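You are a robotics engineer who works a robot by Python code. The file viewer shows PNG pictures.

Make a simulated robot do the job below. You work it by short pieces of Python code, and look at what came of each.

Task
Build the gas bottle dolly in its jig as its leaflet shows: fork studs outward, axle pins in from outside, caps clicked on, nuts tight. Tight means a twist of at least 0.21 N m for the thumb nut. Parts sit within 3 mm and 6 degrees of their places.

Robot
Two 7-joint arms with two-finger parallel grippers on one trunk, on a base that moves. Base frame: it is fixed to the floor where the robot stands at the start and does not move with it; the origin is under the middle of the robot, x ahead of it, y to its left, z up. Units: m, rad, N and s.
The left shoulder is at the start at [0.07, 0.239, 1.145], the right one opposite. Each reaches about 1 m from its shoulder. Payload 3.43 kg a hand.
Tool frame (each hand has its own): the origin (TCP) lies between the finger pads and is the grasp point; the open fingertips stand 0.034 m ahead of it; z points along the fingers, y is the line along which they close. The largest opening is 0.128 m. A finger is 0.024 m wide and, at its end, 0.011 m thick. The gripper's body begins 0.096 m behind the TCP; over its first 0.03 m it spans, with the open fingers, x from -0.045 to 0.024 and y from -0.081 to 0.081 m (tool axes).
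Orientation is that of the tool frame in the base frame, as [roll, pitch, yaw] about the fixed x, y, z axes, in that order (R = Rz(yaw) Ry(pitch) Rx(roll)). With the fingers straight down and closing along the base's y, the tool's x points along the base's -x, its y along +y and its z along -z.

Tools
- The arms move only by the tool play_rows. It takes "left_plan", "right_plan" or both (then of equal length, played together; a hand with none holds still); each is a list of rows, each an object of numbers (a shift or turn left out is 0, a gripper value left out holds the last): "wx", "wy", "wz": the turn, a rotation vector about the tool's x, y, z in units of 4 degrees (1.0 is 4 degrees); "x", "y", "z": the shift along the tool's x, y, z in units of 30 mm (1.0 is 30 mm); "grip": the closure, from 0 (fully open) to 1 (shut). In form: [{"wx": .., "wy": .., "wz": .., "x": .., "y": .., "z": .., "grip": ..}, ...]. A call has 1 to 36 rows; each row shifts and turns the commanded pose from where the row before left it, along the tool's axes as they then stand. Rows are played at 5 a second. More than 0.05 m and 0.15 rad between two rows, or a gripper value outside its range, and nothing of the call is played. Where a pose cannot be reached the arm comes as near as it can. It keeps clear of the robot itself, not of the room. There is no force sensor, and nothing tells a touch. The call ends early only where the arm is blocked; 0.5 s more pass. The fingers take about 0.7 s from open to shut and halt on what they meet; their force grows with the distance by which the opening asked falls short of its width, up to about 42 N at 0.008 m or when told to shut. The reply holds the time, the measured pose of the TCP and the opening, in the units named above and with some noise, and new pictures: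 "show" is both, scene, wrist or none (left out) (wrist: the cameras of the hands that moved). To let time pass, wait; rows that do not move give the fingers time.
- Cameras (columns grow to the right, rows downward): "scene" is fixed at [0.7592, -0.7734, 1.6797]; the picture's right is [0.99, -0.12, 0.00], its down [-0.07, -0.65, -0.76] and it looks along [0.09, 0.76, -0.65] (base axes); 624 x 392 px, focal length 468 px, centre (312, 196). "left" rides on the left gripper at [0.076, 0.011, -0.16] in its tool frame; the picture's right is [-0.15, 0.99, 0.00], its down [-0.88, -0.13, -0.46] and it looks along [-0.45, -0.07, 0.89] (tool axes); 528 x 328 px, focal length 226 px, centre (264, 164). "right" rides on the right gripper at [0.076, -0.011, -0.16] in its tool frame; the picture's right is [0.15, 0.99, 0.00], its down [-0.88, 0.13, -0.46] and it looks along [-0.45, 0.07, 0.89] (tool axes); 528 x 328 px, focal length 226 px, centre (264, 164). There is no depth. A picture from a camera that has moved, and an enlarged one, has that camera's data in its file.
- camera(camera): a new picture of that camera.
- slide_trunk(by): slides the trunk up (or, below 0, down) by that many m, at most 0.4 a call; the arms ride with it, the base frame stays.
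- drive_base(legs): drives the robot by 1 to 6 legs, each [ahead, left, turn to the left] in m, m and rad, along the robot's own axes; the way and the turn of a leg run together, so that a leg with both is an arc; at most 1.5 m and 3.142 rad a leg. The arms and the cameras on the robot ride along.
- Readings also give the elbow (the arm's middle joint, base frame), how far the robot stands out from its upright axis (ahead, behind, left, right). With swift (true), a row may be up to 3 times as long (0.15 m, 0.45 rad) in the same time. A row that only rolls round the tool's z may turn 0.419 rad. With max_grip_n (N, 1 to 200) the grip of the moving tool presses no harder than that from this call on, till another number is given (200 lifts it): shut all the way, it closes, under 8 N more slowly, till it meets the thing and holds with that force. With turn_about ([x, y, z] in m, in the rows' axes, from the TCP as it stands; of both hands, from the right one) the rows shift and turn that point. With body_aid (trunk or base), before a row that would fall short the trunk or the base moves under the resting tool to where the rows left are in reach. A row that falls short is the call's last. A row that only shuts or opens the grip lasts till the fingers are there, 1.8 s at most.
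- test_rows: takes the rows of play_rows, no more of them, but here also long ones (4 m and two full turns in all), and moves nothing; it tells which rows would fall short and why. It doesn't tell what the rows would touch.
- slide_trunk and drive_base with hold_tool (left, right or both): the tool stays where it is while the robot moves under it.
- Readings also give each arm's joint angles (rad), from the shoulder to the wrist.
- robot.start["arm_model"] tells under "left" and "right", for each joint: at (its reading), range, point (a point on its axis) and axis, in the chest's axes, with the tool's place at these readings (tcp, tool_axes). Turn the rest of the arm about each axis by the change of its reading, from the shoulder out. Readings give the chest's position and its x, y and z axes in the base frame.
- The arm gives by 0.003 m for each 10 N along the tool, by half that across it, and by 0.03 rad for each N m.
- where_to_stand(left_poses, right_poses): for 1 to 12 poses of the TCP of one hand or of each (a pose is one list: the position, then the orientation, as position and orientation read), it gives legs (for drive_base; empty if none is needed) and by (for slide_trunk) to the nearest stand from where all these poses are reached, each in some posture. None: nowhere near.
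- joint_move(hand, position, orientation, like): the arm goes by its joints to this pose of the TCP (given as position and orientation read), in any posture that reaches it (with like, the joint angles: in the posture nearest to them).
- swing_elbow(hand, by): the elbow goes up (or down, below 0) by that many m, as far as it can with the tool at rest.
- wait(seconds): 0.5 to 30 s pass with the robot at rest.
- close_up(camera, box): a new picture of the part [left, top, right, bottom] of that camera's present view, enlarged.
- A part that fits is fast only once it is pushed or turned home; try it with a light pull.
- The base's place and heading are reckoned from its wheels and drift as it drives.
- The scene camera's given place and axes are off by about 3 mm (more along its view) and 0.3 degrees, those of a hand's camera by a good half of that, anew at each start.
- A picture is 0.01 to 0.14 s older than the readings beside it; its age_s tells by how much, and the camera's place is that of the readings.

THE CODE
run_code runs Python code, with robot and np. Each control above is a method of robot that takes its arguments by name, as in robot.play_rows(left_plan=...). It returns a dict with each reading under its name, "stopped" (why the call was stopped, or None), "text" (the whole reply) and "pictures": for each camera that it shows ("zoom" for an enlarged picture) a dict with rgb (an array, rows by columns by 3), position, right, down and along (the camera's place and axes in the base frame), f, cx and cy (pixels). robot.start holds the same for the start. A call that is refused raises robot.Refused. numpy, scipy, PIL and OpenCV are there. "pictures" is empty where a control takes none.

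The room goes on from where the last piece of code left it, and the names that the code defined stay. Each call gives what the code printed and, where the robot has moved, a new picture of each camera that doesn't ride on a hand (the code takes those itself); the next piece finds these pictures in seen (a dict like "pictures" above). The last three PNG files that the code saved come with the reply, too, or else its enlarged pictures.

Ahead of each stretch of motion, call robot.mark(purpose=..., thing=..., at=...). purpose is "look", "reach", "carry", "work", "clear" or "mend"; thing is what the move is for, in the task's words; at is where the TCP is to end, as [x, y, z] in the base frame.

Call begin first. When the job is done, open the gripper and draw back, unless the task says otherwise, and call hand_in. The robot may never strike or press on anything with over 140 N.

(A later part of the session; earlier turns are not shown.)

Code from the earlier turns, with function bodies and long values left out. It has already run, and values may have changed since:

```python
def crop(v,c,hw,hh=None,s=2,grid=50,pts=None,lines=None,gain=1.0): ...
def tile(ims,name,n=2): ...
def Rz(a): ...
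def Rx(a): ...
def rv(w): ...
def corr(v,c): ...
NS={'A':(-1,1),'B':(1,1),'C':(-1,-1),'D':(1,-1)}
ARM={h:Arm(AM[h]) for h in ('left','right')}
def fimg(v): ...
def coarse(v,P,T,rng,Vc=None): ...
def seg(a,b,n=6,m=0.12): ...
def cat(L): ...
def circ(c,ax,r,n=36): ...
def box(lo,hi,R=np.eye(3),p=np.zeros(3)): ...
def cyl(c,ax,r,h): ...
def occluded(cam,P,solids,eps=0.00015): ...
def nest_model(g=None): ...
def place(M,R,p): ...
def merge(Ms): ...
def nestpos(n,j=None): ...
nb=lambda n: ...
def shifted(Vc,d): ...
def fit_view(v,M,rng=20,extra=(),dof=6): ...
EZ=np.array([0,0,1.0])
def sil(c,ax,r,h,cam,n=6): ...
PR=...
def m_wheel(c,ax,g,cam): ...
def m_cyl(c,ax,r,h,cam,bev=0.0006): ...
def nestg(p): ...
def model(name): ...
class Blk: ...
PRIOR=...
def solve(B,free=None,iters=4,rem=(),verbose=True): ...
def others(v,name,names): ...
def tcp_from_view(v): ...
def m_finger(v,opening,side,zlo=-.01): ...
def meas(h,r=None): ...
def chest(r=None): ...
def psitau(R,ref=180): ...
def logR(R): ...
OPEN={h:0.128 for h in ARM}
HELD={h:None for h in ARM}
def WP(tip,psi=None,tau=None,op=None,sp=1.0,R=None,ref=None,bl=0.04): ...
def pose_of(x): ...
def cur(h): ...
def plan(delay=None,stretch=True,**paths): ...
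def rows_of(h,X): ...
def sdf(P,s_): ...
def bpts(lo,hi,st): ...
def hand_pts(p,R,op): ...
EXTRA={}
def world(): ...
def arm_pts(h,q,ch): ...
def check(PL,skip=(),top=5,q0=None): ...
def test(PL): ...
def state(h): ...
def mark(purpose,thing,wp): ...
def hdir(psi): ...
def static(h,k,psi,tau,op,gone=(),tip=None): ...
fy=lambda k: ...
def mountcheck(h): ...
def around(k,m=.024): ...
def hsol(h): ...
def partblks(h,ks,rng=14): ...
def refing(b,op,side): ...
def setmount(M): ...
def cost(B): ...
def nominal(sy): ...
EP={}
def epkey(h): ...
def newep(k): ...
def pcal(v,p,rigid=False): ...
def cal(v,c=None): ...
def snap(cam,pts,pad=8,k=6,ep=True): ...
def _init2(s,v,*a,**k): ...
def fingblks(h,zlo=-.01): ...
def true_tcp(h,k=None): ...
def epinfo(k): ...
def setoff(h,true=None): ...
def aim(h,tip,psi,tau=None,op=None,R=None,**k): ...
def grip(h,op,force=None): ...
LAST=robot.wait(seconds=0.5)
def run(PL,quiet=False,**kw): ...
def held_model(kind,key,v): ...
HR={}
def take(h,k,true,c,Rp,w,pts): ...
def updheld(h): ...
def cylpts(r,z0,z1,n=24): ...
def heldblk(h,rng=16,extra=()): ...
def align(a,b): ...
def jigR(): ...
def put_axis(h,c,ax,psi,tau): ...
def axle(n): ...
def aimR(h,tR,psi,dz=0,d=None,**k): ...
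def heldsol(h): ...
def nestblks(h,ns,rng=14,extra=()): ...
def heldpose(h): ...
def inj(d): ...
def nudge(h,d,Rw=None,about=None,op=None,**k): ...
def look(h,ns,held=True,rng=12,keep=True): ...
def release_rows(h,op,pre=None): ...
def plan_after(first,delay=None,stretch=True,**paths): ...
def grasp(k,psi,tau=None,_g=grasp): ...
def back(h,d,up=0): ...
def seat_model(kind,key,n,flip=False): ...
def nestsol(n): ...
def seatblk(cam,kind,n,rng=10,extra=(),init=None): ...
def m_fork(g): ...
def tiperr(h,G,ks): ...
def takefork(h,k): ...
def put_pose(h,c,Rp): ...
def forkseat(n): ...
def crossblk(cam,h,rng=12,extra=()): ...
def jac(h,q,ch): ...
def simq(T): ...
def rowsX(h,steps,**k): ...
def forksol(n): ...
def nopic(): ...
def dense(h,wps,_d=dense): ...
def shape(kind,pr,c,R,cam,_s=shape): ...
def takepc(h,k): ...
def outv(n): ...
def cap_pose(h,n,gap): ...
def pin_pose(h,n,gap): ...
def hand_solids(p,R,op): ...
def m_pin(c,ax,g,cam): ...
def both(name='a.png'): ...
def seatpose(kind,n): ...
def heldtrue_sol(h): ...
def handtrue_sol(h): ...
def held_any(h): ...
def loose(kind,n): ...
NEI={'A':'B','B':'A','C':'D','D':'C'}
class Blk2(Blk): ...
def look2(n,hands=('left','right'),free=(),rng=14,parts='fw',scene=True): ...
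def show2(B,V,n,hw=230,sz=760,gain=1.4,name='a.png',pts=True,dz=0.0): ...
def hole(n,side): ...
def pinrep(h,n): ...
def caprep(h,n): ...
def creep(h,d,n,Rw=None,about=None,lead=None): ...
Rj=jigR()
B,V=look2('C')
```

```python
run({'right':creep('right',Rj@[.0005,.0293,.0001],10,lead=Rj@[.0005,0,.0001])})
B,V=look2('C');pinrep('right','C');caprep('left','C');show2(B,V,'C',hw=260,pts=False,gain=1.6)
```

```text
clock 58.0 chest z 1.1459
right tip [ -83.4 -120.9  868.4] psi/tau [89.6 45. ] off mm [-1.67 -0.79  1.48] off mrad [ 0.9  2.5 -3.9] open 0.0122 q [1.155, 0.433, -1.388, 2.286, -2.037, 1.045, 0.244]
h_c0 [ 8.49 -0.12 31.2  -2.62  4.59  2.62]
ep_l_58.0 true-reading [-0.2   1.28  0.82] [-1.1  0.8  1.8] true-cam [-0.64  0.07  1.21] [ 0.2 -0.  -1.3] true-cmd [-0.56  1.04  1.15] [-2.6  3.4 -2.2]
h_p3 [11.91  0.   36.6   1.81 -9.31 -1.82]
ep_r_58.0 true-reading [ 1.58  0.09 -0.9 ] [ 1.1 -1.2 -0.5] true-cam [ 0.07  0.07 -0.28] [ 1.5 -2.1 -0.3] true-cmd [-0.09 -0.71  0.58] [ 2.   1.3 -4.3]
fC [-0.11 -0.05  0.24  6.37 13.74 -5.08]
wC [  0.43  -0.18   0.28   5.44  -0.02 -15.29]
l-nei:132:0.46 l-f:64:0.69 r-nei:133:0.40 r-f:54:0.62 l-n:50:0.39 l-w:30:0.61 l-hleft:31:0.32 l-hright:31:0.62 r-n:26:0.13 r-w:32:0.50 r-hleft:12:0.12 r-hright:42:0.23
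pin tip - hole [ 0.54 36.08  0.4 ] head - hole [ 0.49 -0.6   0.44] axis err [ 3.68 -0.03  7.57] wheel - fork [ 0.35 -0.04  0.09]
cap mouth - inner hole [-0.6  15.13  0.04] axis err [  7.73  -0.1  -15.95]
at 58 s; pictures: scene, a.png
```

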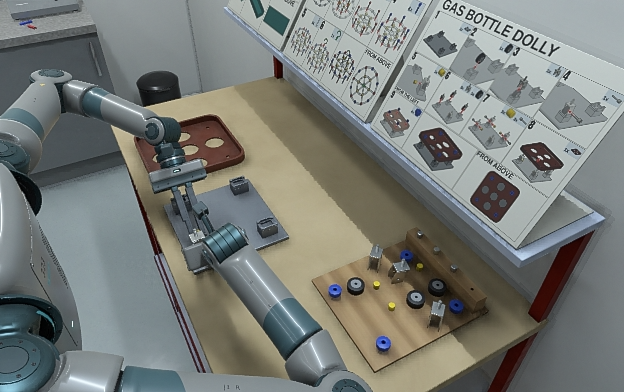

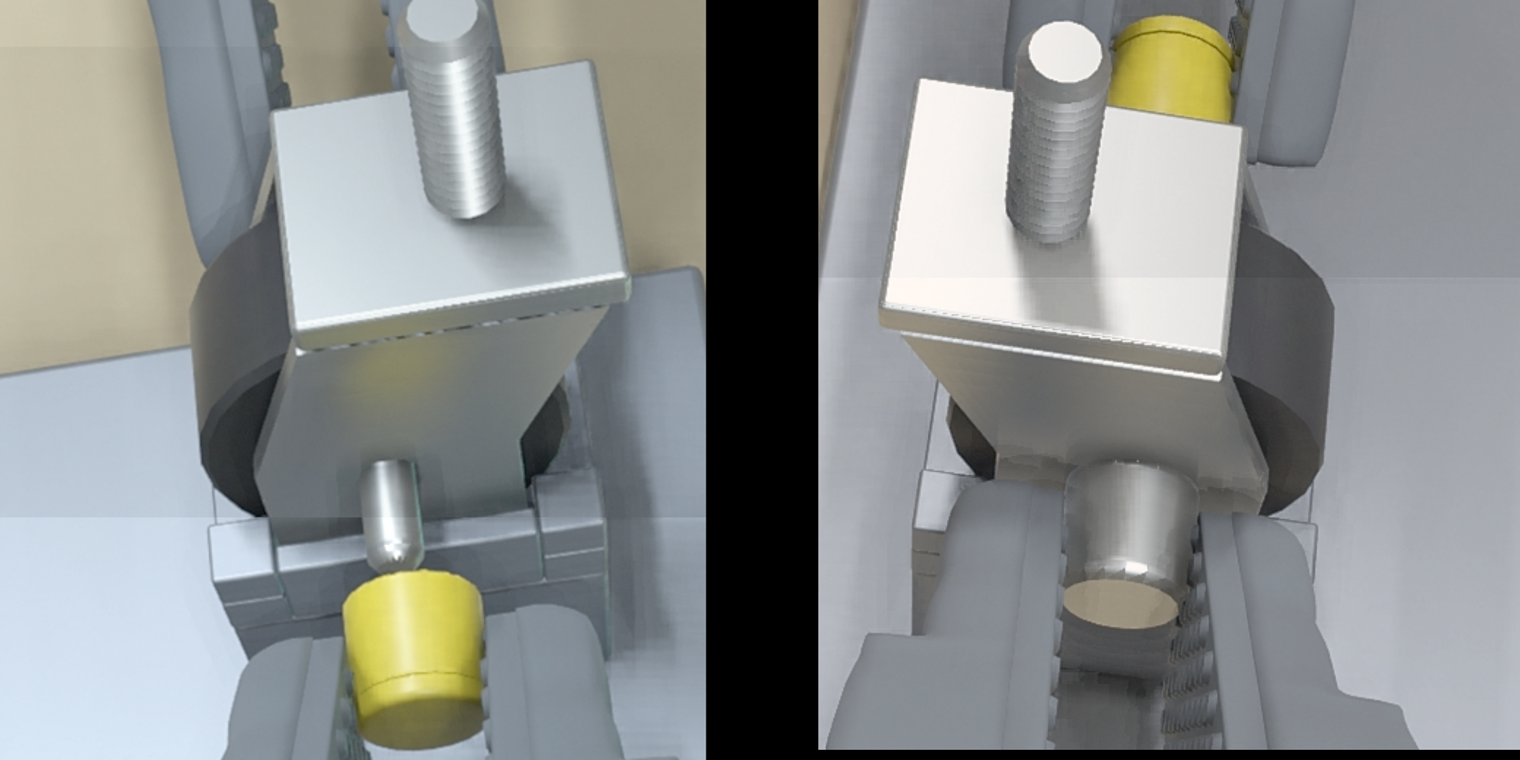

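```python
PRIOR['h_c0']=(np.array([8.56,-.06,31.03,0,0,0])/1000,np.array([.0001,.0001,.0001,.004,.004,.004]))
mark('work','cap',aimR('left',cap_pose('left','C',0),270))
c,R,m=caprep('left','C')
run({'right':creep('right',Rj@[-.0003,.0002,-.0003],6,lead=Rj@[-.0003,0,-.0003]),'left':creep('left',Rj@[.0007,-.0078,.0001],6,Rw=Rx(.008),about=m,lead=Rj@[.0007,0,.0001])})
B,V=look2('C');pinrep('right','C');caprep('left','C');show2(B,V,'C',hw=260,pts=False,gain=1.6)
```

```text
cap mouth - inner hole [-0.6  15.13  0.04] axis err [  7.73  -0.1  -15.95]
clock 59.5 chest z 1.1459
right tip [ -83.7 -120.6  868. ] psi/tau [89.4 45. ] off mm [-1.59 -0.75  1.38] off mrad [ 0.9  1.1 -7.3] open 0.0123 q [1.154, 0.431, -1.389, 2.288, -2.042, 1.047, 0.248]
left tip [-82.4 -65.2 865.7] psi/tau [269.   44.7] off mm [-1.2   2.09  0.86] off mrad [-1.6 -1.2 -4.4] open 0.0129 q [1.157, 1.3, -1.382, 2.33, 1.855, -0.86, 2.375]
h_c0 [ 8.53 -0.06 31.01  0.22  0.78 -0.22]
ep_l_59.5 true-reading [ 1.44 -0.61  0.  ] [-1.9  0.8  1.6] true-cam [0.19 0.25 0.57] [-1.  -1.4 -0.2] true-cmd [0.24 1.48 0.86] [-3.5 -0.4 -2.8]
h_p3 [11.93  0.07 36.56  1.59 -8.67 -1.6 ]
ep_r_59.5 true-reading [ 1.44  0.12 -0.97] [ 1.3 -0.5  0.8] true-cam [-0.09  1.12 -1.13] [ 2.3 -0.4 -1. ] true-cmd [-0.15 -0.64  0.41] [ 2.2  0.6 -6.5]
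fC [ 0.05 -0.23  0.22  2.36 13.41 -4.14]
wC [  0.21  -0.21   0.18  -1.02   0.01 -20.41]
l-nei:128:0.47 l-f:68:0.64 r-nei:131:0.35 r-f:57:0.58 l-n:40:0.29 l-w:30:0.73 l-hleft:32:0.39 r-n:26:0.13 r-w:28:0.62 r-hright:43:0.23
pin tip - hole [ 0.18 36.45 -0.04] head - hole [ 0.04 -0.22 -0.02] axis err [ 0.22 -0.    2.74] wheel - fork [-0.02  0.06  0.  ]
cap mouth - inner hole [0.68 8.02 0.05] axis err [ 5.25 -0.03 -0.93]
at 60 s; pictures: scene, a.png
```

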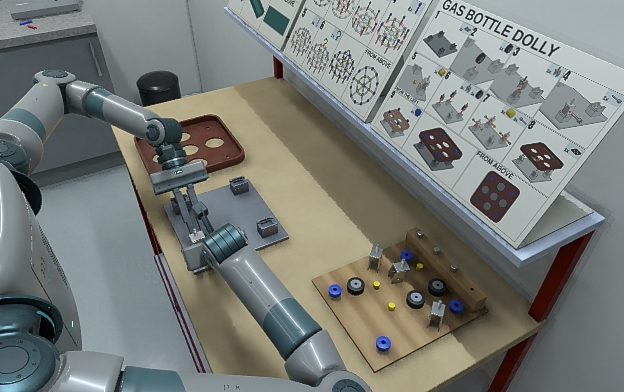

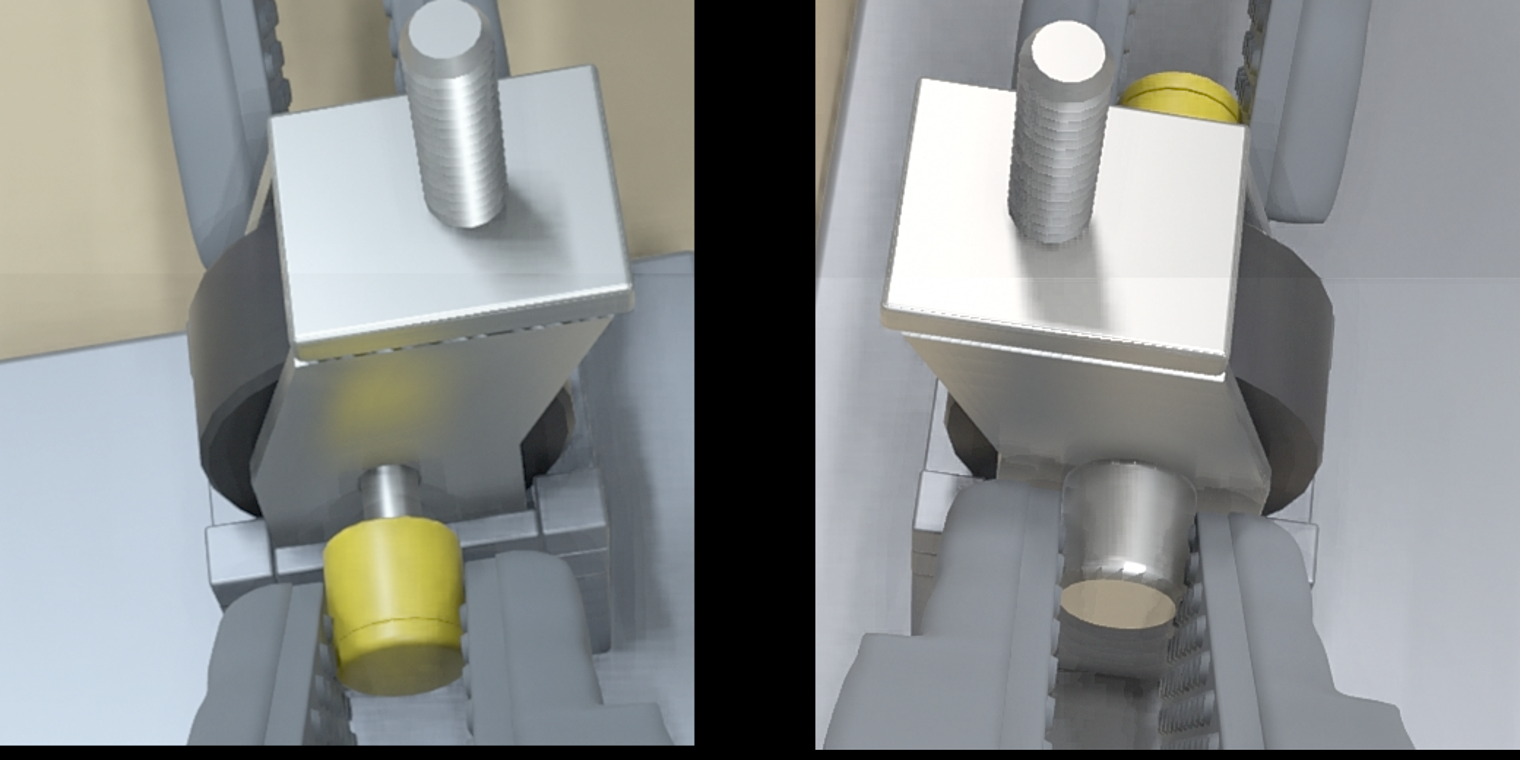

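```python
PRIOR['h_c0']=(np.array([8.56,-.06,31.03,0,0,0])/1000,np.array([.0004,.0001,.0004,.005,.02,.005]))
PRIOR['h_p3']=(PRIOR['h_p3'][0],np.array([.0004,.0001,.0004,.005,.02,.005]))
run({'right':creep('right',Rj@[0,.0003,0],6),'left':creep('left',Rj@[-.0004,-.008,0],6,lead=Rj@[-.0004,0,0])})
B,V=look2('C');pinrep('right','C');caprep('left','C');show2(B,V,'C',hw=260,pts=False,gain=1.6)
```

```text
clock 61.0 chest z 1.1459
right tip [ -84.  -121.2  867.8] psi/tau [89.5 44.9] off mm [-1.89 -1.66  1.23] off mrad [-1.1  1.8 -4.6] open 0.0124 q [1.155, 0.433, -1.389, 2.288, -2.04, 1.047, 0.246]
left tip [-83.1 -73.4 866.5] psi/tau [269.   44.6] off mm [-1.46  1.82  1.71] off mrad [ 0.4 -1.2 -4.4] open 0.0129 q [1.159, 1.288, -1.384, 2.342, 1.831, -0.857, 2.409]
h_c0 [ 8.45 -0.04 30.84  1.58  8.22 -1.59]
ep_l_61.0 true-reading [ 1.11  1.11 -0.48] [-0.8 -0.1  2.4] true-cam [1.92 0.52 1.12] [-0.1 -2.1 -0.2] true-cmd [-0.35  2.93  1.23] [-0.3 -1.3 -2. ]
h_p3 [ 11.93  -0.01  36.48   0.75 -10.77  -0.76]
ep_r_61.0 true-reading [ 1.49 -0.   -0.76] [ 1.2 -0.4 -0.3] true-cam [-0.03  1.01 -1.07] [ 1.4 -0.2 -0.9] true-cmd [-0.4  -1.66  0.47] [ 0.1  1.5 -4.9]
fC [-0.12 -0.13  0.23  3.84 15.06 -2.31]
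wC [ -0.25  -0.11   0.3   11.72  -0.03 -11.46]
l-nei:132:0.47 l-f:60:0.57 r-nei:132:0.40 r-f:57:0.58 l-n:27:0.22 l-w:30:0.32 l-hleft:31:0.50 r-n:26:0.21 r-w:33:0.53 r-hright:42:0.17
pin tip - hole [-0.04 35.61 -0.09] head - hole [-0.17 -1.06  0.08] axis err [-1.19  0.01  8.37] wheel - fork [-0.34  0.07  0.11]
cap mouth - inner hole [-0.15  1.54  0.47] axis err [ 4.34 -0.02 -6.7 ]
at 61 s; pictures: scene, a.png
```

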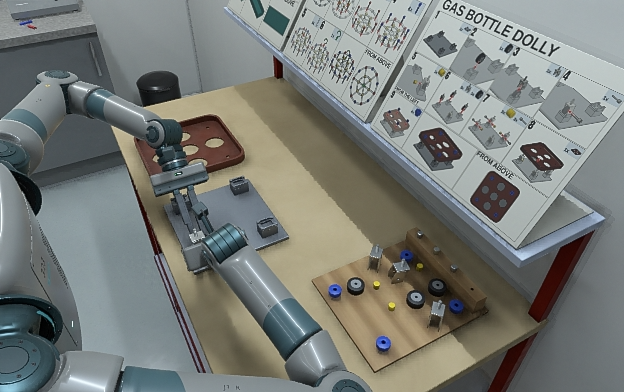

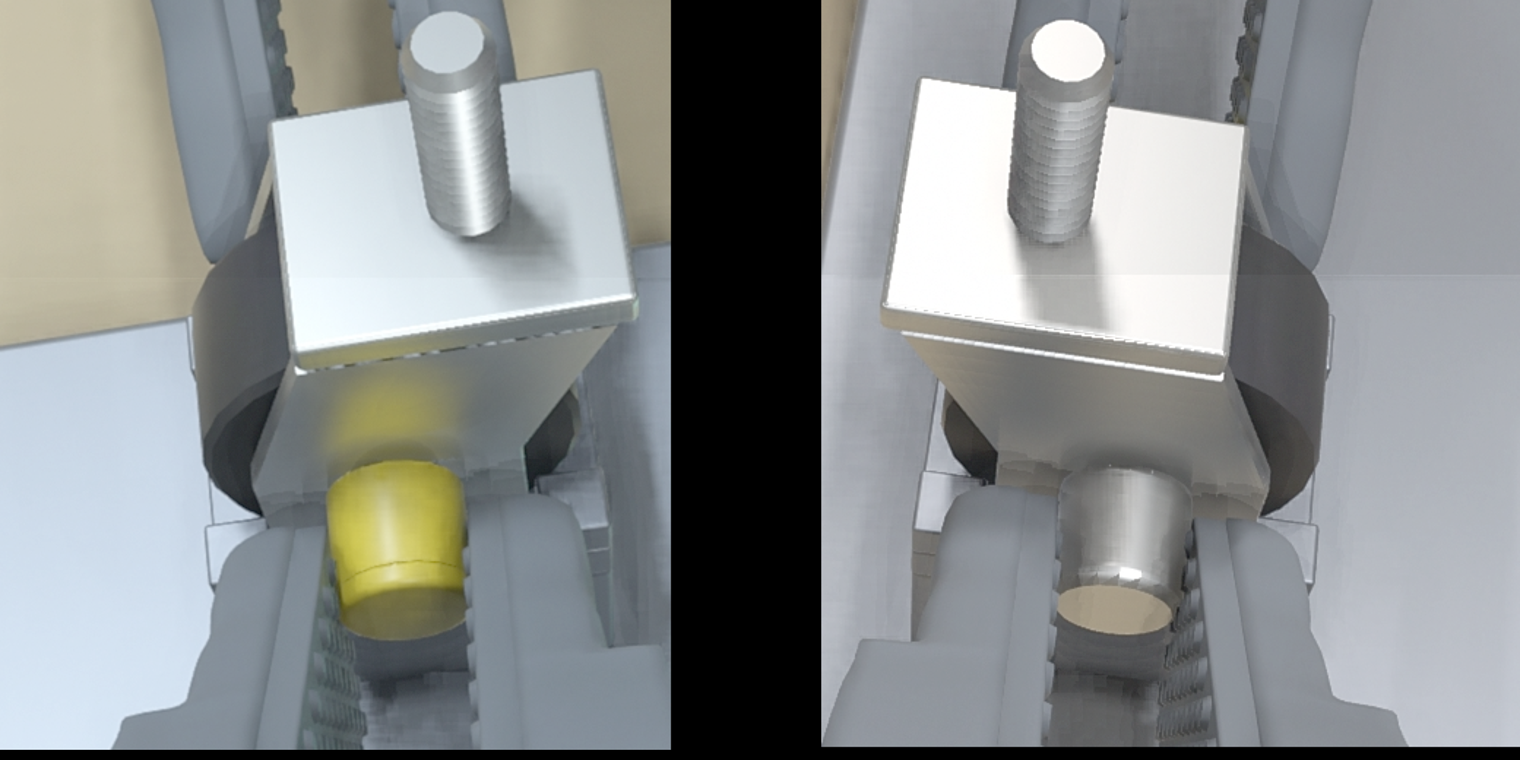

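```python
def overlap(hp,hc,n):
    c,R,tip=pinrep(hp,n);c2,R2,m=caprep(hc,n);print('OVERLAP %.2f'%(1000*(m-tip)@outv(n)))
run({'right':creep('right',Rj@[0,.0025,-.0003],4),'left':creep('left',Rj@[0,-.0025,-.0005],4)})
B,V=look2('C');overlap('right','left','C');show2(B,V,'C',hw=260,pts=False,gain=1.6)
```

```text
clock 62.1 chest z 1.1459
right tip [ -84.  -121.   867.9] psi/tau [89.5 44.7] off mm [-1.94 -3.92  1.56] off mrad [-4.1  3.3 -4.2] open 0.0123 q [1.157, 0.429, -1.389, 2.286, -2.04, 1.054, 0.251]
left tip [-83.1 -72.7 864.8] psi/tau [269.2  44.7] off mm [-1.4   5.03  0.46] off mrad [-1.6 -1.2 -1.4] open 0.0129 q [1.159, 1.285, -1.384, 2.342, 1.827, -0.855, 2.412]
h_c0 [ 8.42 -0.05 30.89  1.24  5.24 -1.25]
ep_l_62.1 true-reading [ 1.3  -0.19  0.72] [-0.8  0.6 -0.1] true-cam [ 0.85  0.96 -0.1 ] [-2.5 -1.1 -0.6] true-cmd [-0.1   4.84  1.17] [-2.4 -0.6 -1.4]
h_p3 [ 11.95   0.07  36.38   2.32 -11.07  -2.34]
ep_r_62.1 true-reading [ 1.57 -0.06 -0.77] [ 1.1 -0.7 -3.4] true-cam [ 0.47 -0.64  0.36] [ 0.6 -0.9 -0.3] true-cmd [-0.36 -3.98  0.79] [-2.9  2.6 -7.5]
fC [-0.   -0.14  0.23  1.69 13.52 -1.77]
wC [  0.32  -0.03   0.18   4.28  -0.01 -20.62]
l-nei:127:0.46 l-f:56:0.56 r-nei:131:0.38 r-f:58:0.51 l-n:27:0.26 l-w:29:0.68 l-hleft:31:0.23 r-n:29:0.19 r-w:31:0.45 r-hright:44:0.19
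pin tip - hole [ 0.04 35.74 -0.16] head - hole [-0.11 -0.93  0.13] axis err [-2.14  0.04  9.59] wheel - fork [ 0.14  0.13 -0.01]
cap mouth - inner hole [ 0.02  0.93 -0.11] axis err [ 4.81 -0.02 -3.63]
OVERLAP 9.34
at 62 s; pictures: scene, a.png
```

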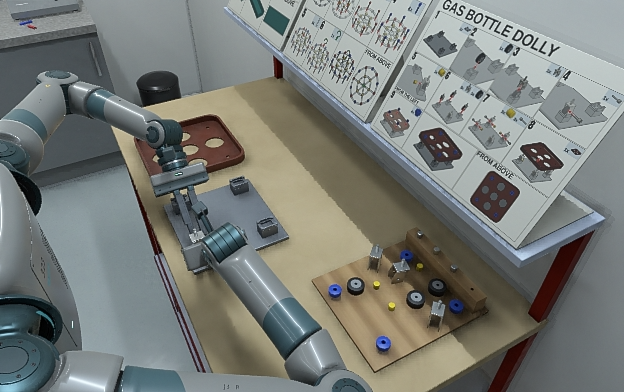

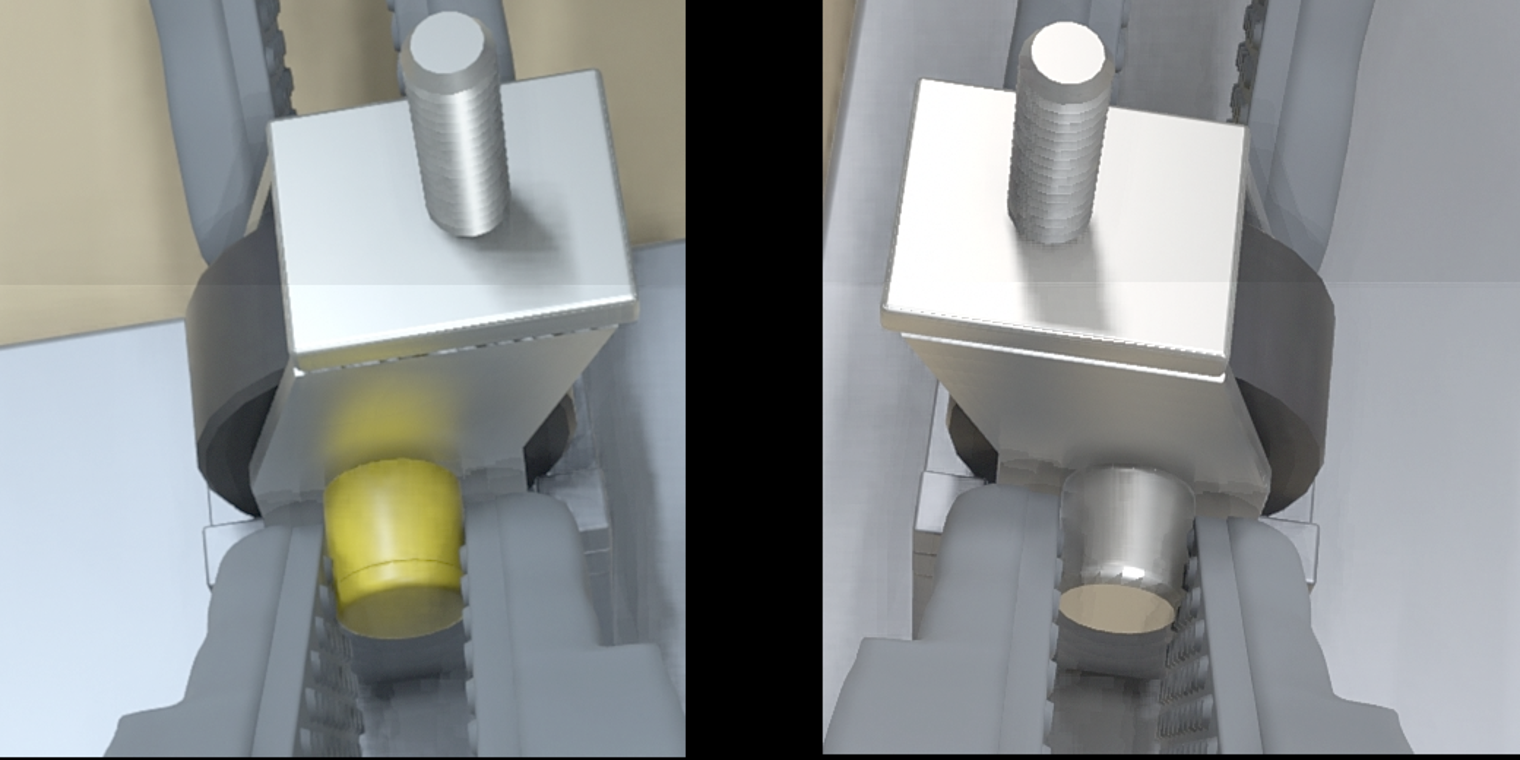

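```python
run({'right':creep('right',Rj@[0,.0022,-.0003],4),'left':creep('left',Rj@[0,-.0022,-.0003],4)})
B,V=look2('C');overlap('right','left','C');show2(B,V,'C',hw=260,pts=False,gain=1.6)
```

```text
clock 63.0 chest z 1.1459
right tip [ -82.7 -120.   867.2] psi/tau [89.4 44.5] off mm [-0.69 -5.07  1.17] off mrad [-8.1  2.6 -5.9] open 0.0124 q [1.157, 0.426, -1.389, 2.285, -2.039, 1.054, 0.25]
left tip [-83.1 -72.8 864.8] psi/tau [269.4  44.5] off mm [-1.34  7.16  0.84] off mrad [ 3.4 -2.7  2. ] open 0.0129 q [1.161, 1.285, -1.384, 2.346, 1.819, -0.857, 2.424]
h_c0 [ 8.39 -0.05 30.94  1.71 11.59 -1.73]
ep_l_63.0 true-reading [ 1.3  -0.25  0.64] [-1.2  0.8 -0.6] true-cam [-0.03  1.12 -1.16] [-1.  -1.1 -1.1] true-cmd [-0.04  6.91  1.48] [ 2.2 -1.9  1.5]
h_p3 [11.08  0.04 35.99  1.25 -4.75 -1.26]
ep_r_63.0 true-reading [ 0.54 -0.08 -0.33] [ 2.1 -0.3 -0. ] true-cam [ 0.66 -0.68 -0.27] [ 0.2 -1.4  1.6] true-cmd [-0.15 -5.16  0.84] [-6.   2.3 -5.9]
fC [ 0.   -0.05  0.19  4.79 12.66 -2.28]
wC [  0.42  -0.09   0.13  -1.42   0.01 -19.66]
l-nei:132:0.41 l-f:57:0.58 r-nei:131:0.40 r-f:52:0.65 l-n:26:0.16 l-w:32:0.66 l-hleft:32:0.33 r-n:25:0.28 r-w:30:0.46 r-hright:40:0.24
pin tip - hole [ 0.21 35.85 -0.59] head - hole [ 0.07 -0.83 -0.42] axis err [-1.51  0.    9.39] wheel - fork [ 0.24  0.03 -0.02]
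cap mouth - inner hole [ 0.08  0.71 -0.18] axis err [ 0.71  0.   -8.49]
OVERLAP 9.66
at 63 s; pictures: scene, a.png
```

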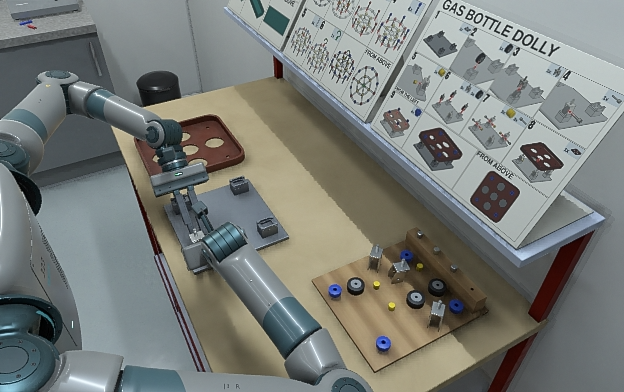

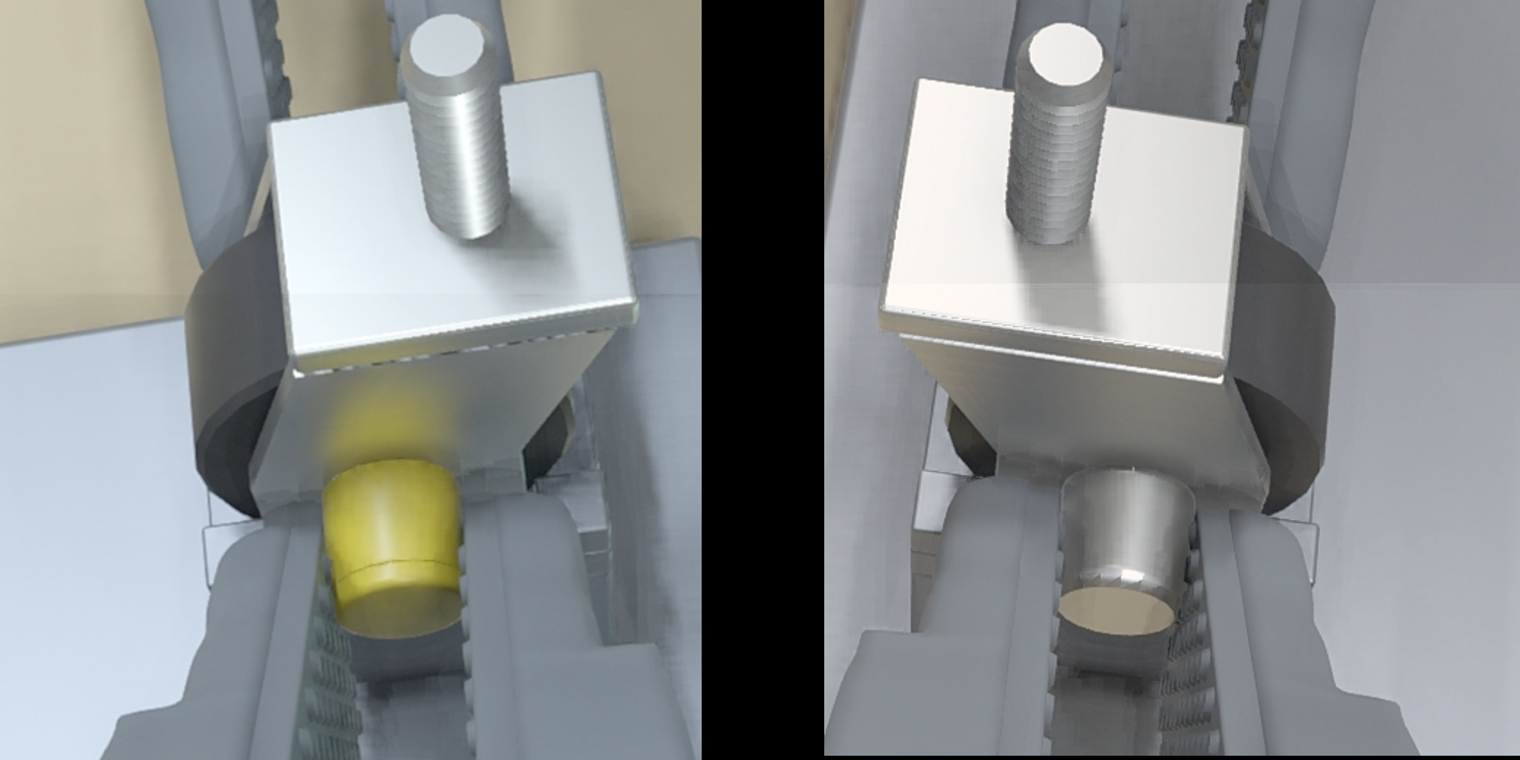

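```python
PRIOR['h_p3']=(PR['h_p3'].copy(),PRIOR['h_p3'][1])
run({'right':creep('right',Rj@[0,-.0062,.0007],5),'left':creep('left',Rj@[0,.0074,.0009],5)})
B,V=look2('C');overlap('right','left','C');show2(B,V,'C',hw=260,pts=False,gain=1.6)
```

```text
clock 64.3 chest z 1.1459
right tip [ -83.2 -120.1  867.8] psi/tau [89.5 45.1] off mm [-1.13  1.04  1.13] off mrad [ 2.9  1.8 -4.6] open 0.0124 q [1.15, 0.431, -1.386, 2.286, -2.04, 1.044, 0.243]
left tip [-83.2 -73.7 865.1] psi/tau [269.3  45. ] off mm [-1.52 -1.18  0.25] off mrad [-5.6 -1.9  0.3] open 0.0129 q [1.155, 1.288, -1.381, 2.346, 1.831, -0.85, 2.409]
h_c0 [ 8.38 -0.04 30.97  1.78  4.77 -1.79]
ep_l_64.3 true-reading [0.53 0.21 1.29] [-1.5 -0.  -0.7] true-cam [-0.47  0.05 -0.34] [-1.  -2.3 -0.5] true-cmd [-0.98 -0.96  1.55] [-7.1 -1.9 -0.4]
h_p3 [10.95  0.03 35.78  1.26 -6.11 -1.27]
ep_r_64.3 true-reading [ 0.41 -0.04 -0.48] [2.  0.  1.3] true-cam [-0.27 -1.22 -0.94] [-0.6 -2.  -1.3] true-cmd [-0.72  0.99  0.65] [ 4.9  1.9 -3.3]
fC [-0.21 -0.33  0.32  5.29  0.13  2.32]
wC [ -0.27  -0.02   0.23   5.97  -0.02 -14.59]
l-nei:132:0.44 l-f:55:0.54 r-nei:133:0.36 r-f:51:0.59 l-n:27:0.17 l-w:29:0.51 l-hleft:35:0.25 r-n:22:0.20 r-w:26:0.42 r-hright:40:0.27
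pin tip - hole [-0.2  35.76  0.31] head - hole [-0.24 -0.91  0.13] axis err [-3.53 -0.    0.41] wheel - fork [-0.06  0.39 -0.05]
cap mouth - inner hole [-0.39  0.57  0.69] axis err [  7.12  -0.01 -11.45]
OVERLAP 9.71
at 64 s; pictures: scene, a.png
```

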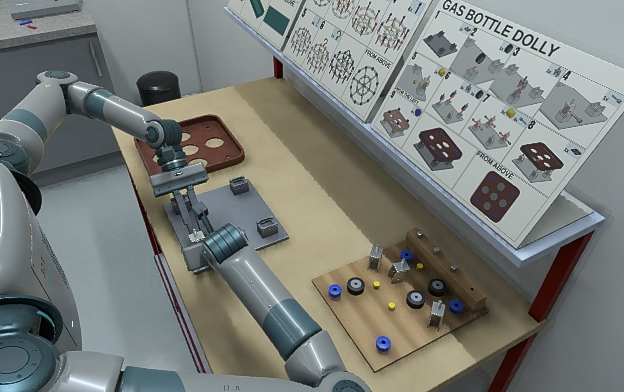

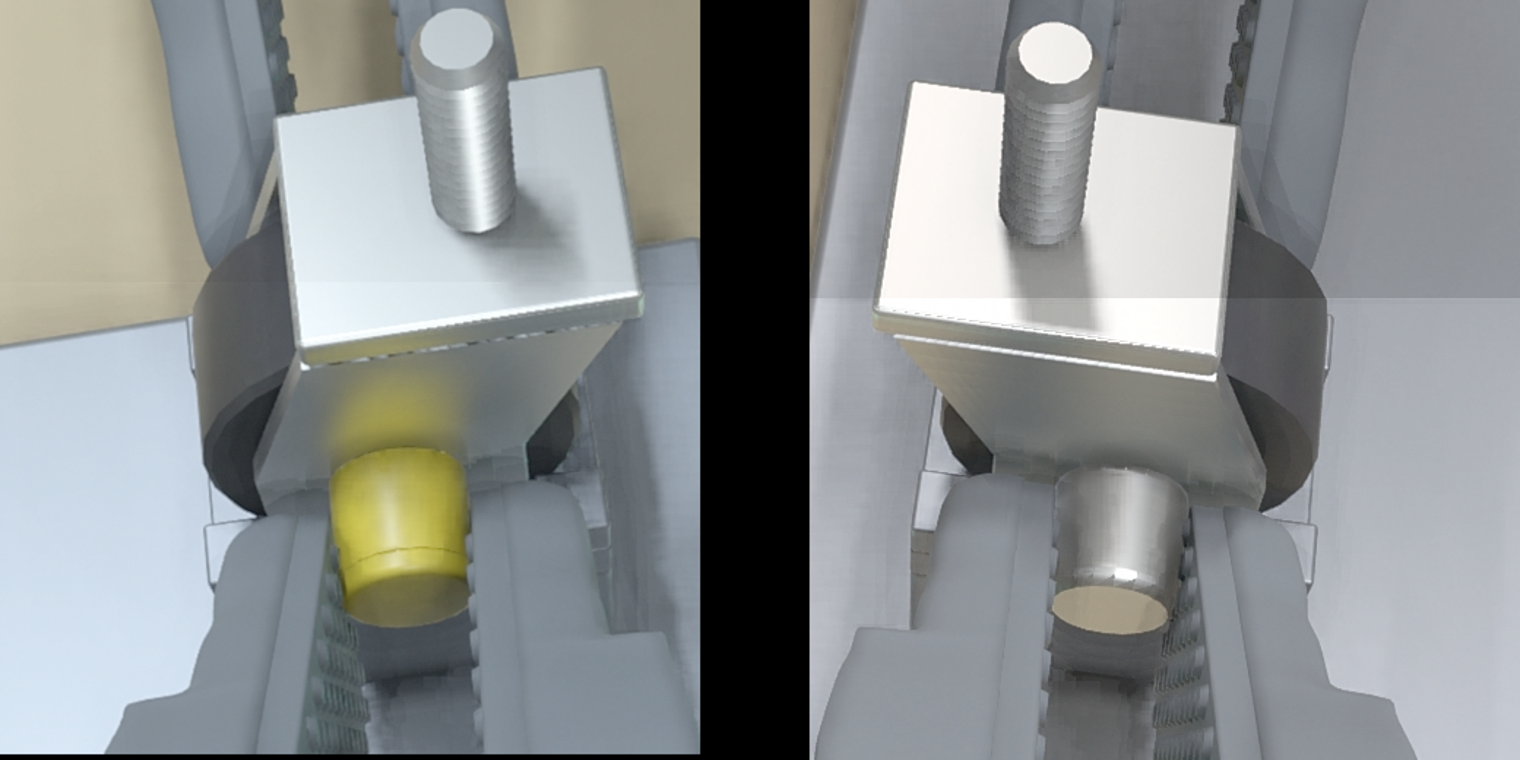

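```python
run({'right':creep('right',Rj@[0.0001,-.001,0],3),'left':creep('left',Rj@[.0003,.001,-.0002],3)})
B,V=look2('C');overlap('right','left','C');show2(B,V,'C',hw=260,pts=False,gain=1.6)
```

```text
clock 65.3 chest z 1.1459
right tip [ -83.8 -122.9  866.9] psi/tau [89.7 45. ] off mm [-1.81 -0.84  0.18] off mrad [ 0.9  3.2 -1.2] open 0.0124 q [1.15, 0.44, -1.386, 2.292, -2.04, 1.045, 0.241]
left tip [-83.2 -69.4 865.8] psi/tau [269.1  44.8] off mm [-1.88  2.17  1.08] off mrad [-2.5  0.4 -2.9] open 0.0129 q [1.155, 1.293, -1.379, 2.339, 1.843, -0.857, 2.395]
h_c0 [ 8.56 -0.03 30.58  1.12  4.18 -1.13]
ep_l_65.3 true-reading [ 1.07 -0.32  0.52] [-0.1 -0.4  1.1] true-cam [ 0.4   0.37 -0.1 ] [-0.1 -0.4  0.9] true-cmd [-0.81  1.85  1.6 ] [-2.7 -0.  -1.8]
h_p3 [ 10.97  -0.01  35.68   1.4  -10.29  -1.41]
ep_r_65.3 true-reading [ 1.36 -0.36 -0.32] [ 0.9 -2.2 -4.2] true-cam [0.53 0.29 0.16] [-0.3 -2.3 -1.1] true-cmd [-0.45 -1.19 -0.14] [ 1.8  1.1 -5.4]
fC [ 0.09 -0.49  0.47  1.26 -1.39  1.39]
wC [ -0.32   0.2    0.25   3.21  -0.01 -11.56]
l-nei:131:0.45 l-f:73:0.61 r-nei:132:0.37 r-f:74:0.80 l-n:35:0.28 l-w:32:0.54 l-hleft:32:0.59 r-n:31:0.41 r-w:32:0.54 r-hright:41:0.32
pin tip - hole [-0.04 32.64 -0.89] head - hole [-0.15 -4.03 -0.81] axis err [-4.47  0.01  3.61] wheel - fork [-0.39  0.71 -0.19]
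cap mouth - inner hole [-0.24  4.6   0.78] axis err [ 8.55 -0.02 -2.48]
OVERLAP 2.56
at 65 s; pictures: scene, a.png
```

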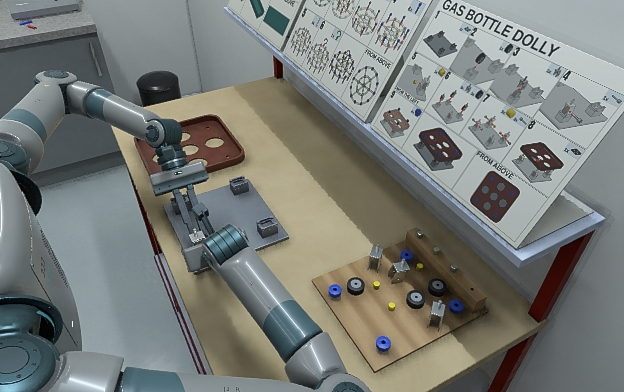

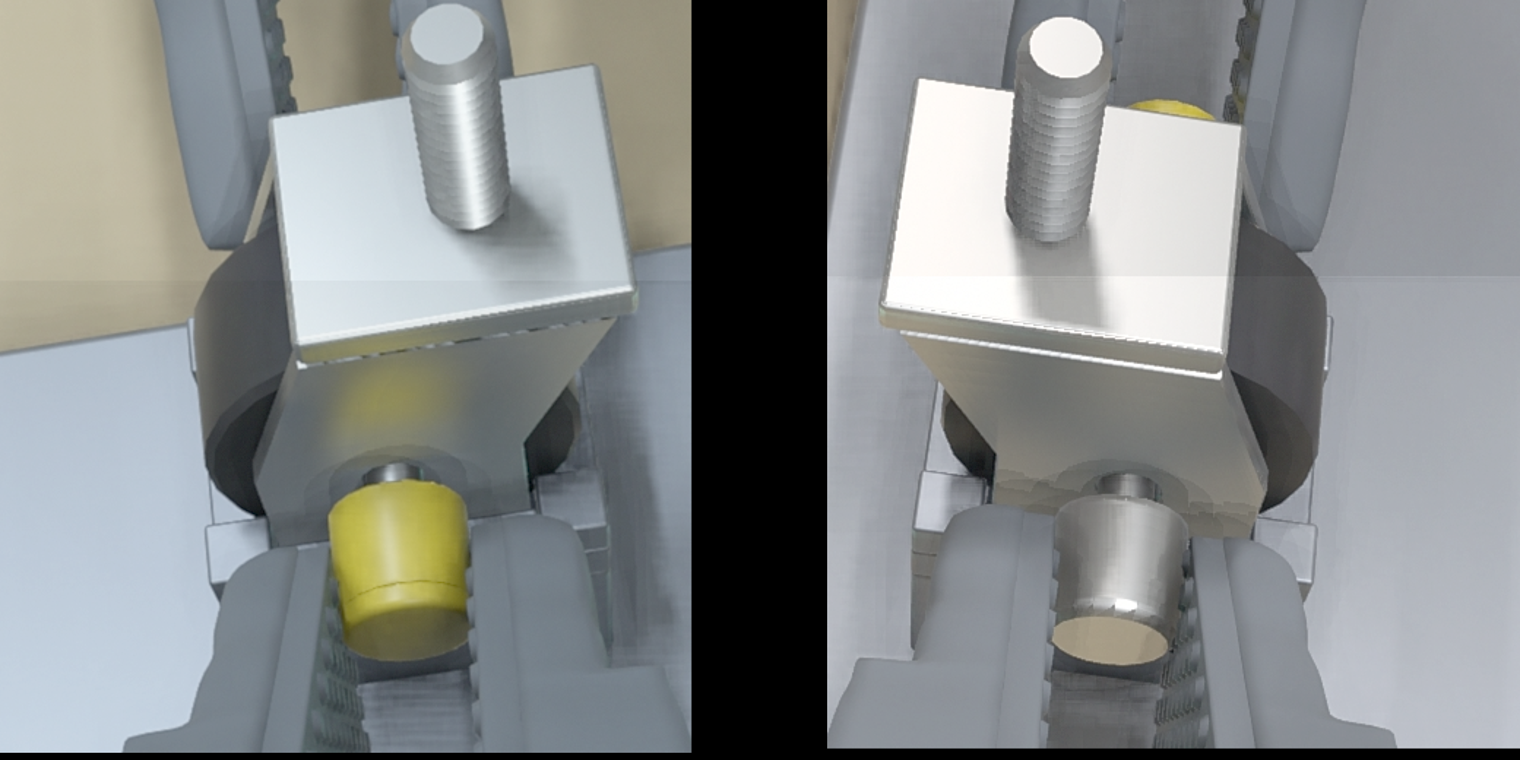

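```python
mark('mend','cap',aimR('left',cap_pose('left','C',.016),270))
run({'right':creep('right',Rj@[0.0001,.0035,.0003],5),'left':creep('left',Rj@[.0002,.0115,-.0004],5)})
B,V=look2('C');overlap('right','left','C');show2(B,V,'C',hw=260,pts=False,gain=1.6)
```

```text
clock 66.7 chest z 1.1459
right tip [ -82.6 -120.3  867.2] psi/tau [89.6 45. ] off mm [-0.68 -1.68  0.18] off mrad [ 0.9  1.8 -3.6] open 0.0124 q [1.15, 0.429, -1.386, 2.288, -2.044, 1.051, 0.248]
left tip [-81.7 -58.4 865.8] psi/tau [269.1  44.8] off mm [-0.59  1.67  1.48] off mrad [-2.5  0.4 -2.9] open 0.0129 q [1.147, 1.319, -1.372, 2.325, 1.876, -0.866, 2.342]
h_c0 [ 8.54 -0.09 31.05 -0.8  -5.05  0.8 ]
ep_l_66.7 true-reading [ 0.22  0.46 -0.2 ] [-1.3  1.2  0.4] true-cam [1.04 1.61 0.83] [ 0.8  0.4 -0.8] true-cmd [-0.38  2.14  1.29] [-3.8  1.6 -2.5]
h_p3 [10.93 -0.04 35.82  4.3  -7.21 -4.32]
ep_r_66.7 true-reading [-0.05  0.05 -0.03] [ 1.6  2.1 -0.6] true-cam [1.47 0.11 0.06] [ 1.8  1.9 -0.5] true-cmd [-0.73 -1.62  0.15] [ 2.5  4.  -4.2]
fC [-0.13 -0.26  0.42  5.4   7.87  0.19]
wC [ -0.45   0.26   0.25   4.25  -0.01 -13.62]
l-nei:128:0.46 l-f:67:0.62 r-nei:132:0.34 r-f:57:0.60 l-n:49:0.59 l-w:34:1.08 l-hleft:31:0.18 l-hright:28:0.54 r-n:29:0.56 r-w:28:0.61 r-hleft:13:0.19 r-hright:39:0.19
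pin tip - hole [-0.33 35.6  -0.18] head - hole [-0.25 -1.07 -0.23] axis err [ 2.03 -0.01  4.04] wheel - fork [-0.43  0.6  -0.12]
cap mouth - inner hole [ 0.51 15.91 -0.31] axis err [10.75 -0.06  1.44]
OVERLAP -5.79
at 67 s; pictures: scene, a.png
```

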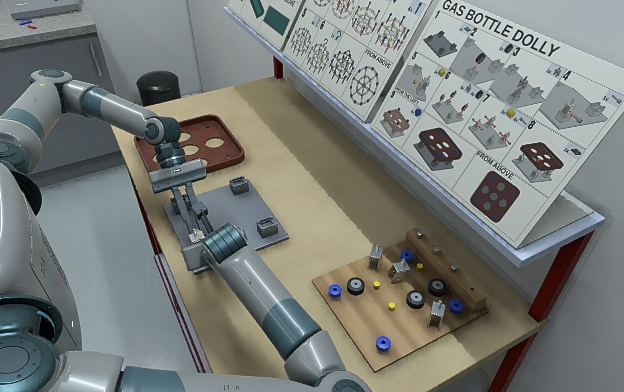

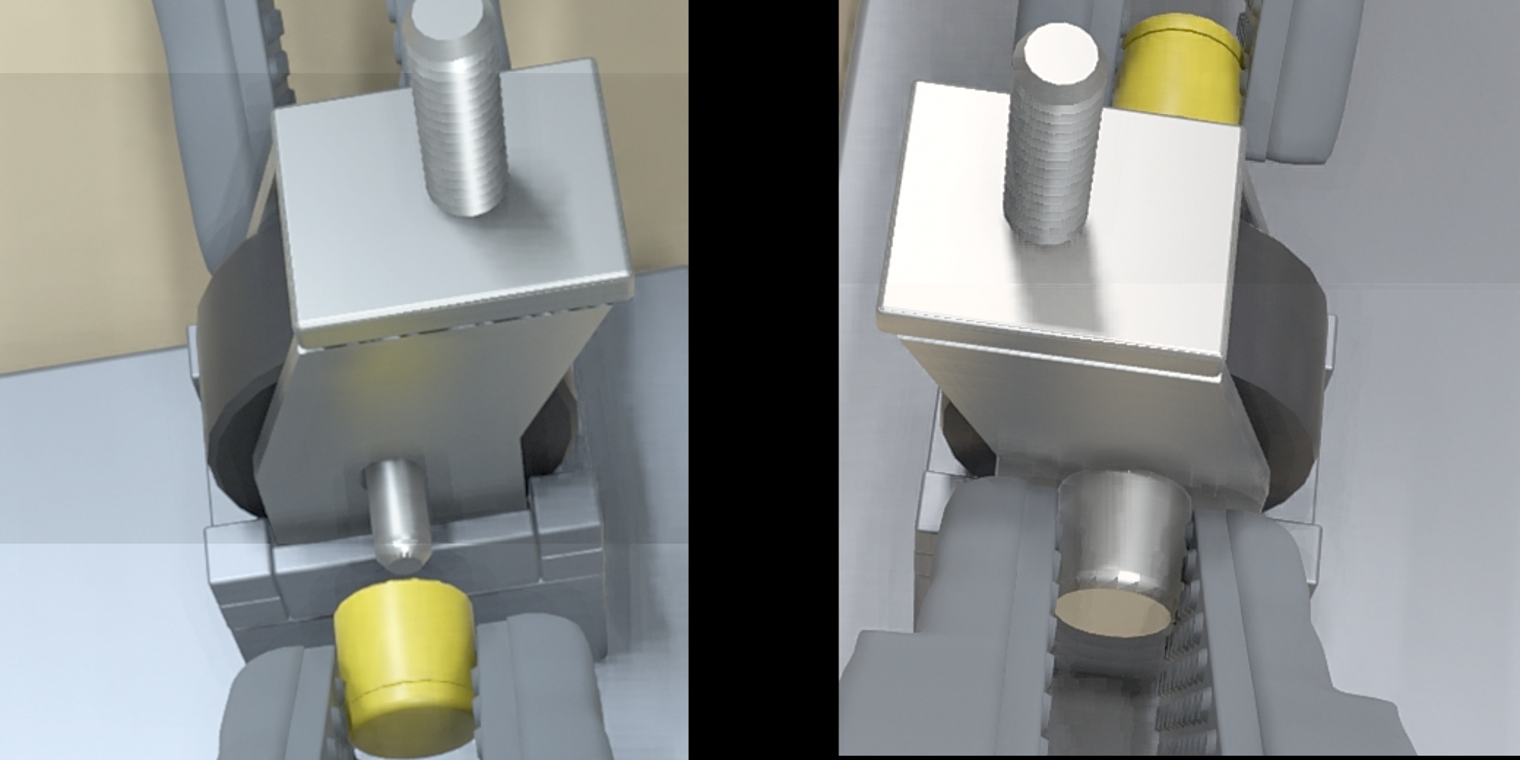

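```python
def chain(h,*segs):
    """several creeps in a row: each (shift, n, lead)"""
    X=[];acc=np.zeros(3)
    for d,n,lead in segs:
        d=np.array(d,float);lead=np.zeros(3) if lead is None else np.array(lead,float)
        for i in range(1,n+1): X.append(np.r_[nudge(h,jigR()@(acc+(d-lead)*i/n+lead*min(1,i/max(1,n//3))))['x'],OPEN[h]])
        acc=acc+d
    return np.array(X)
mark('work','cap',aimR('left',cap_pose('left','C',0.0007),270))
run({'right':chain('right',([.0002,.0003,0],8,[.0002,0,0]),([0,.004,-.0005],3,None)),'left':chain('left',([-.0006,-.015,.0002],8,[-.0006,0,.0002]),([0,-.004,-.0006],3,None))})
B,V=look2('C');overlap('right','left','C');show2(B,V,'C',hw=260,pts=False,gain=1.6)
```

```text
clock 69.5 chest z 1.1429
right tip [ -83.2 -119.   865.9] psi/tau [89.5 44.7] off mm [-1.54 -4.69 -0.56] off mrad [-5.1  3.3 -4.2] open 0.0124 q [1.169, 0.426, -1.398, 2.283, -2.035, 1.044, 0.257]
left tip [-83.3 -75.1 865.1] psi/tau [269.2  44.4] off mm [-1.5   3.99  1.22] off mrad [ 4.4 -1.3 -0.4] open 0.0129 q [1.189, 1.288, -1.412, 2.346, 1.831, -0.85, 2.416]
h_c0 [ 8.42 -0.08 30.88  1.57  5.36 -1.57]
ep_l_69.5 true-reading [1.07 2.28 0.3 ] [-1.7 -0.4  0.7] true-cam [0.27 1.11 0.11] [ 1.6 -1.2 -0.5] true-cmd [-0.43  6.27  1.51] [ 2.8 -1.7  0.4]
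h_p3 [10.95 -0.   35.72  1.87 -9.57 -1.88]
ep_r_69.5 true-reading [ 0.85 -0.49  0.83] [ 1.9 -0.3 -1. ] true-cam [ 0.43  0.06 -0.4 ] [ 2.3 -1.2  0.8] true-cmd [-0.69 -5.18  0.27] [-3.1  3.  -5.1]
fC [-0.3  -0.31  0.2   4.45 12.45  1.35]
wC [ -0.11   0.31   0.28   8.17  -0.02 -10.74]
l-nei:129:0.55 l-f:58:0.61 r-nei:132:0.39 r-f:53:0.59 l-n:27:0.19 l-w:31:0.55 l-hleft:31:0.23 r-n:25:0.22 r-w:29:0.34 r-hright:40:0.27
pin tip - hole [ 0.22 36.37 -0.61] head - hole [ 0.15 -0.3  -0.37] axis err [-3.49  0.01 11.08] wheel - fork [0.02 0.68 0.12]
cap mouth - inner hole [-0.03  1.22 -0.23] axis err [ 5.64 -0.   -1.37]
OVERLAP 9.67
at 70 s; pictures: scene, a.png
```

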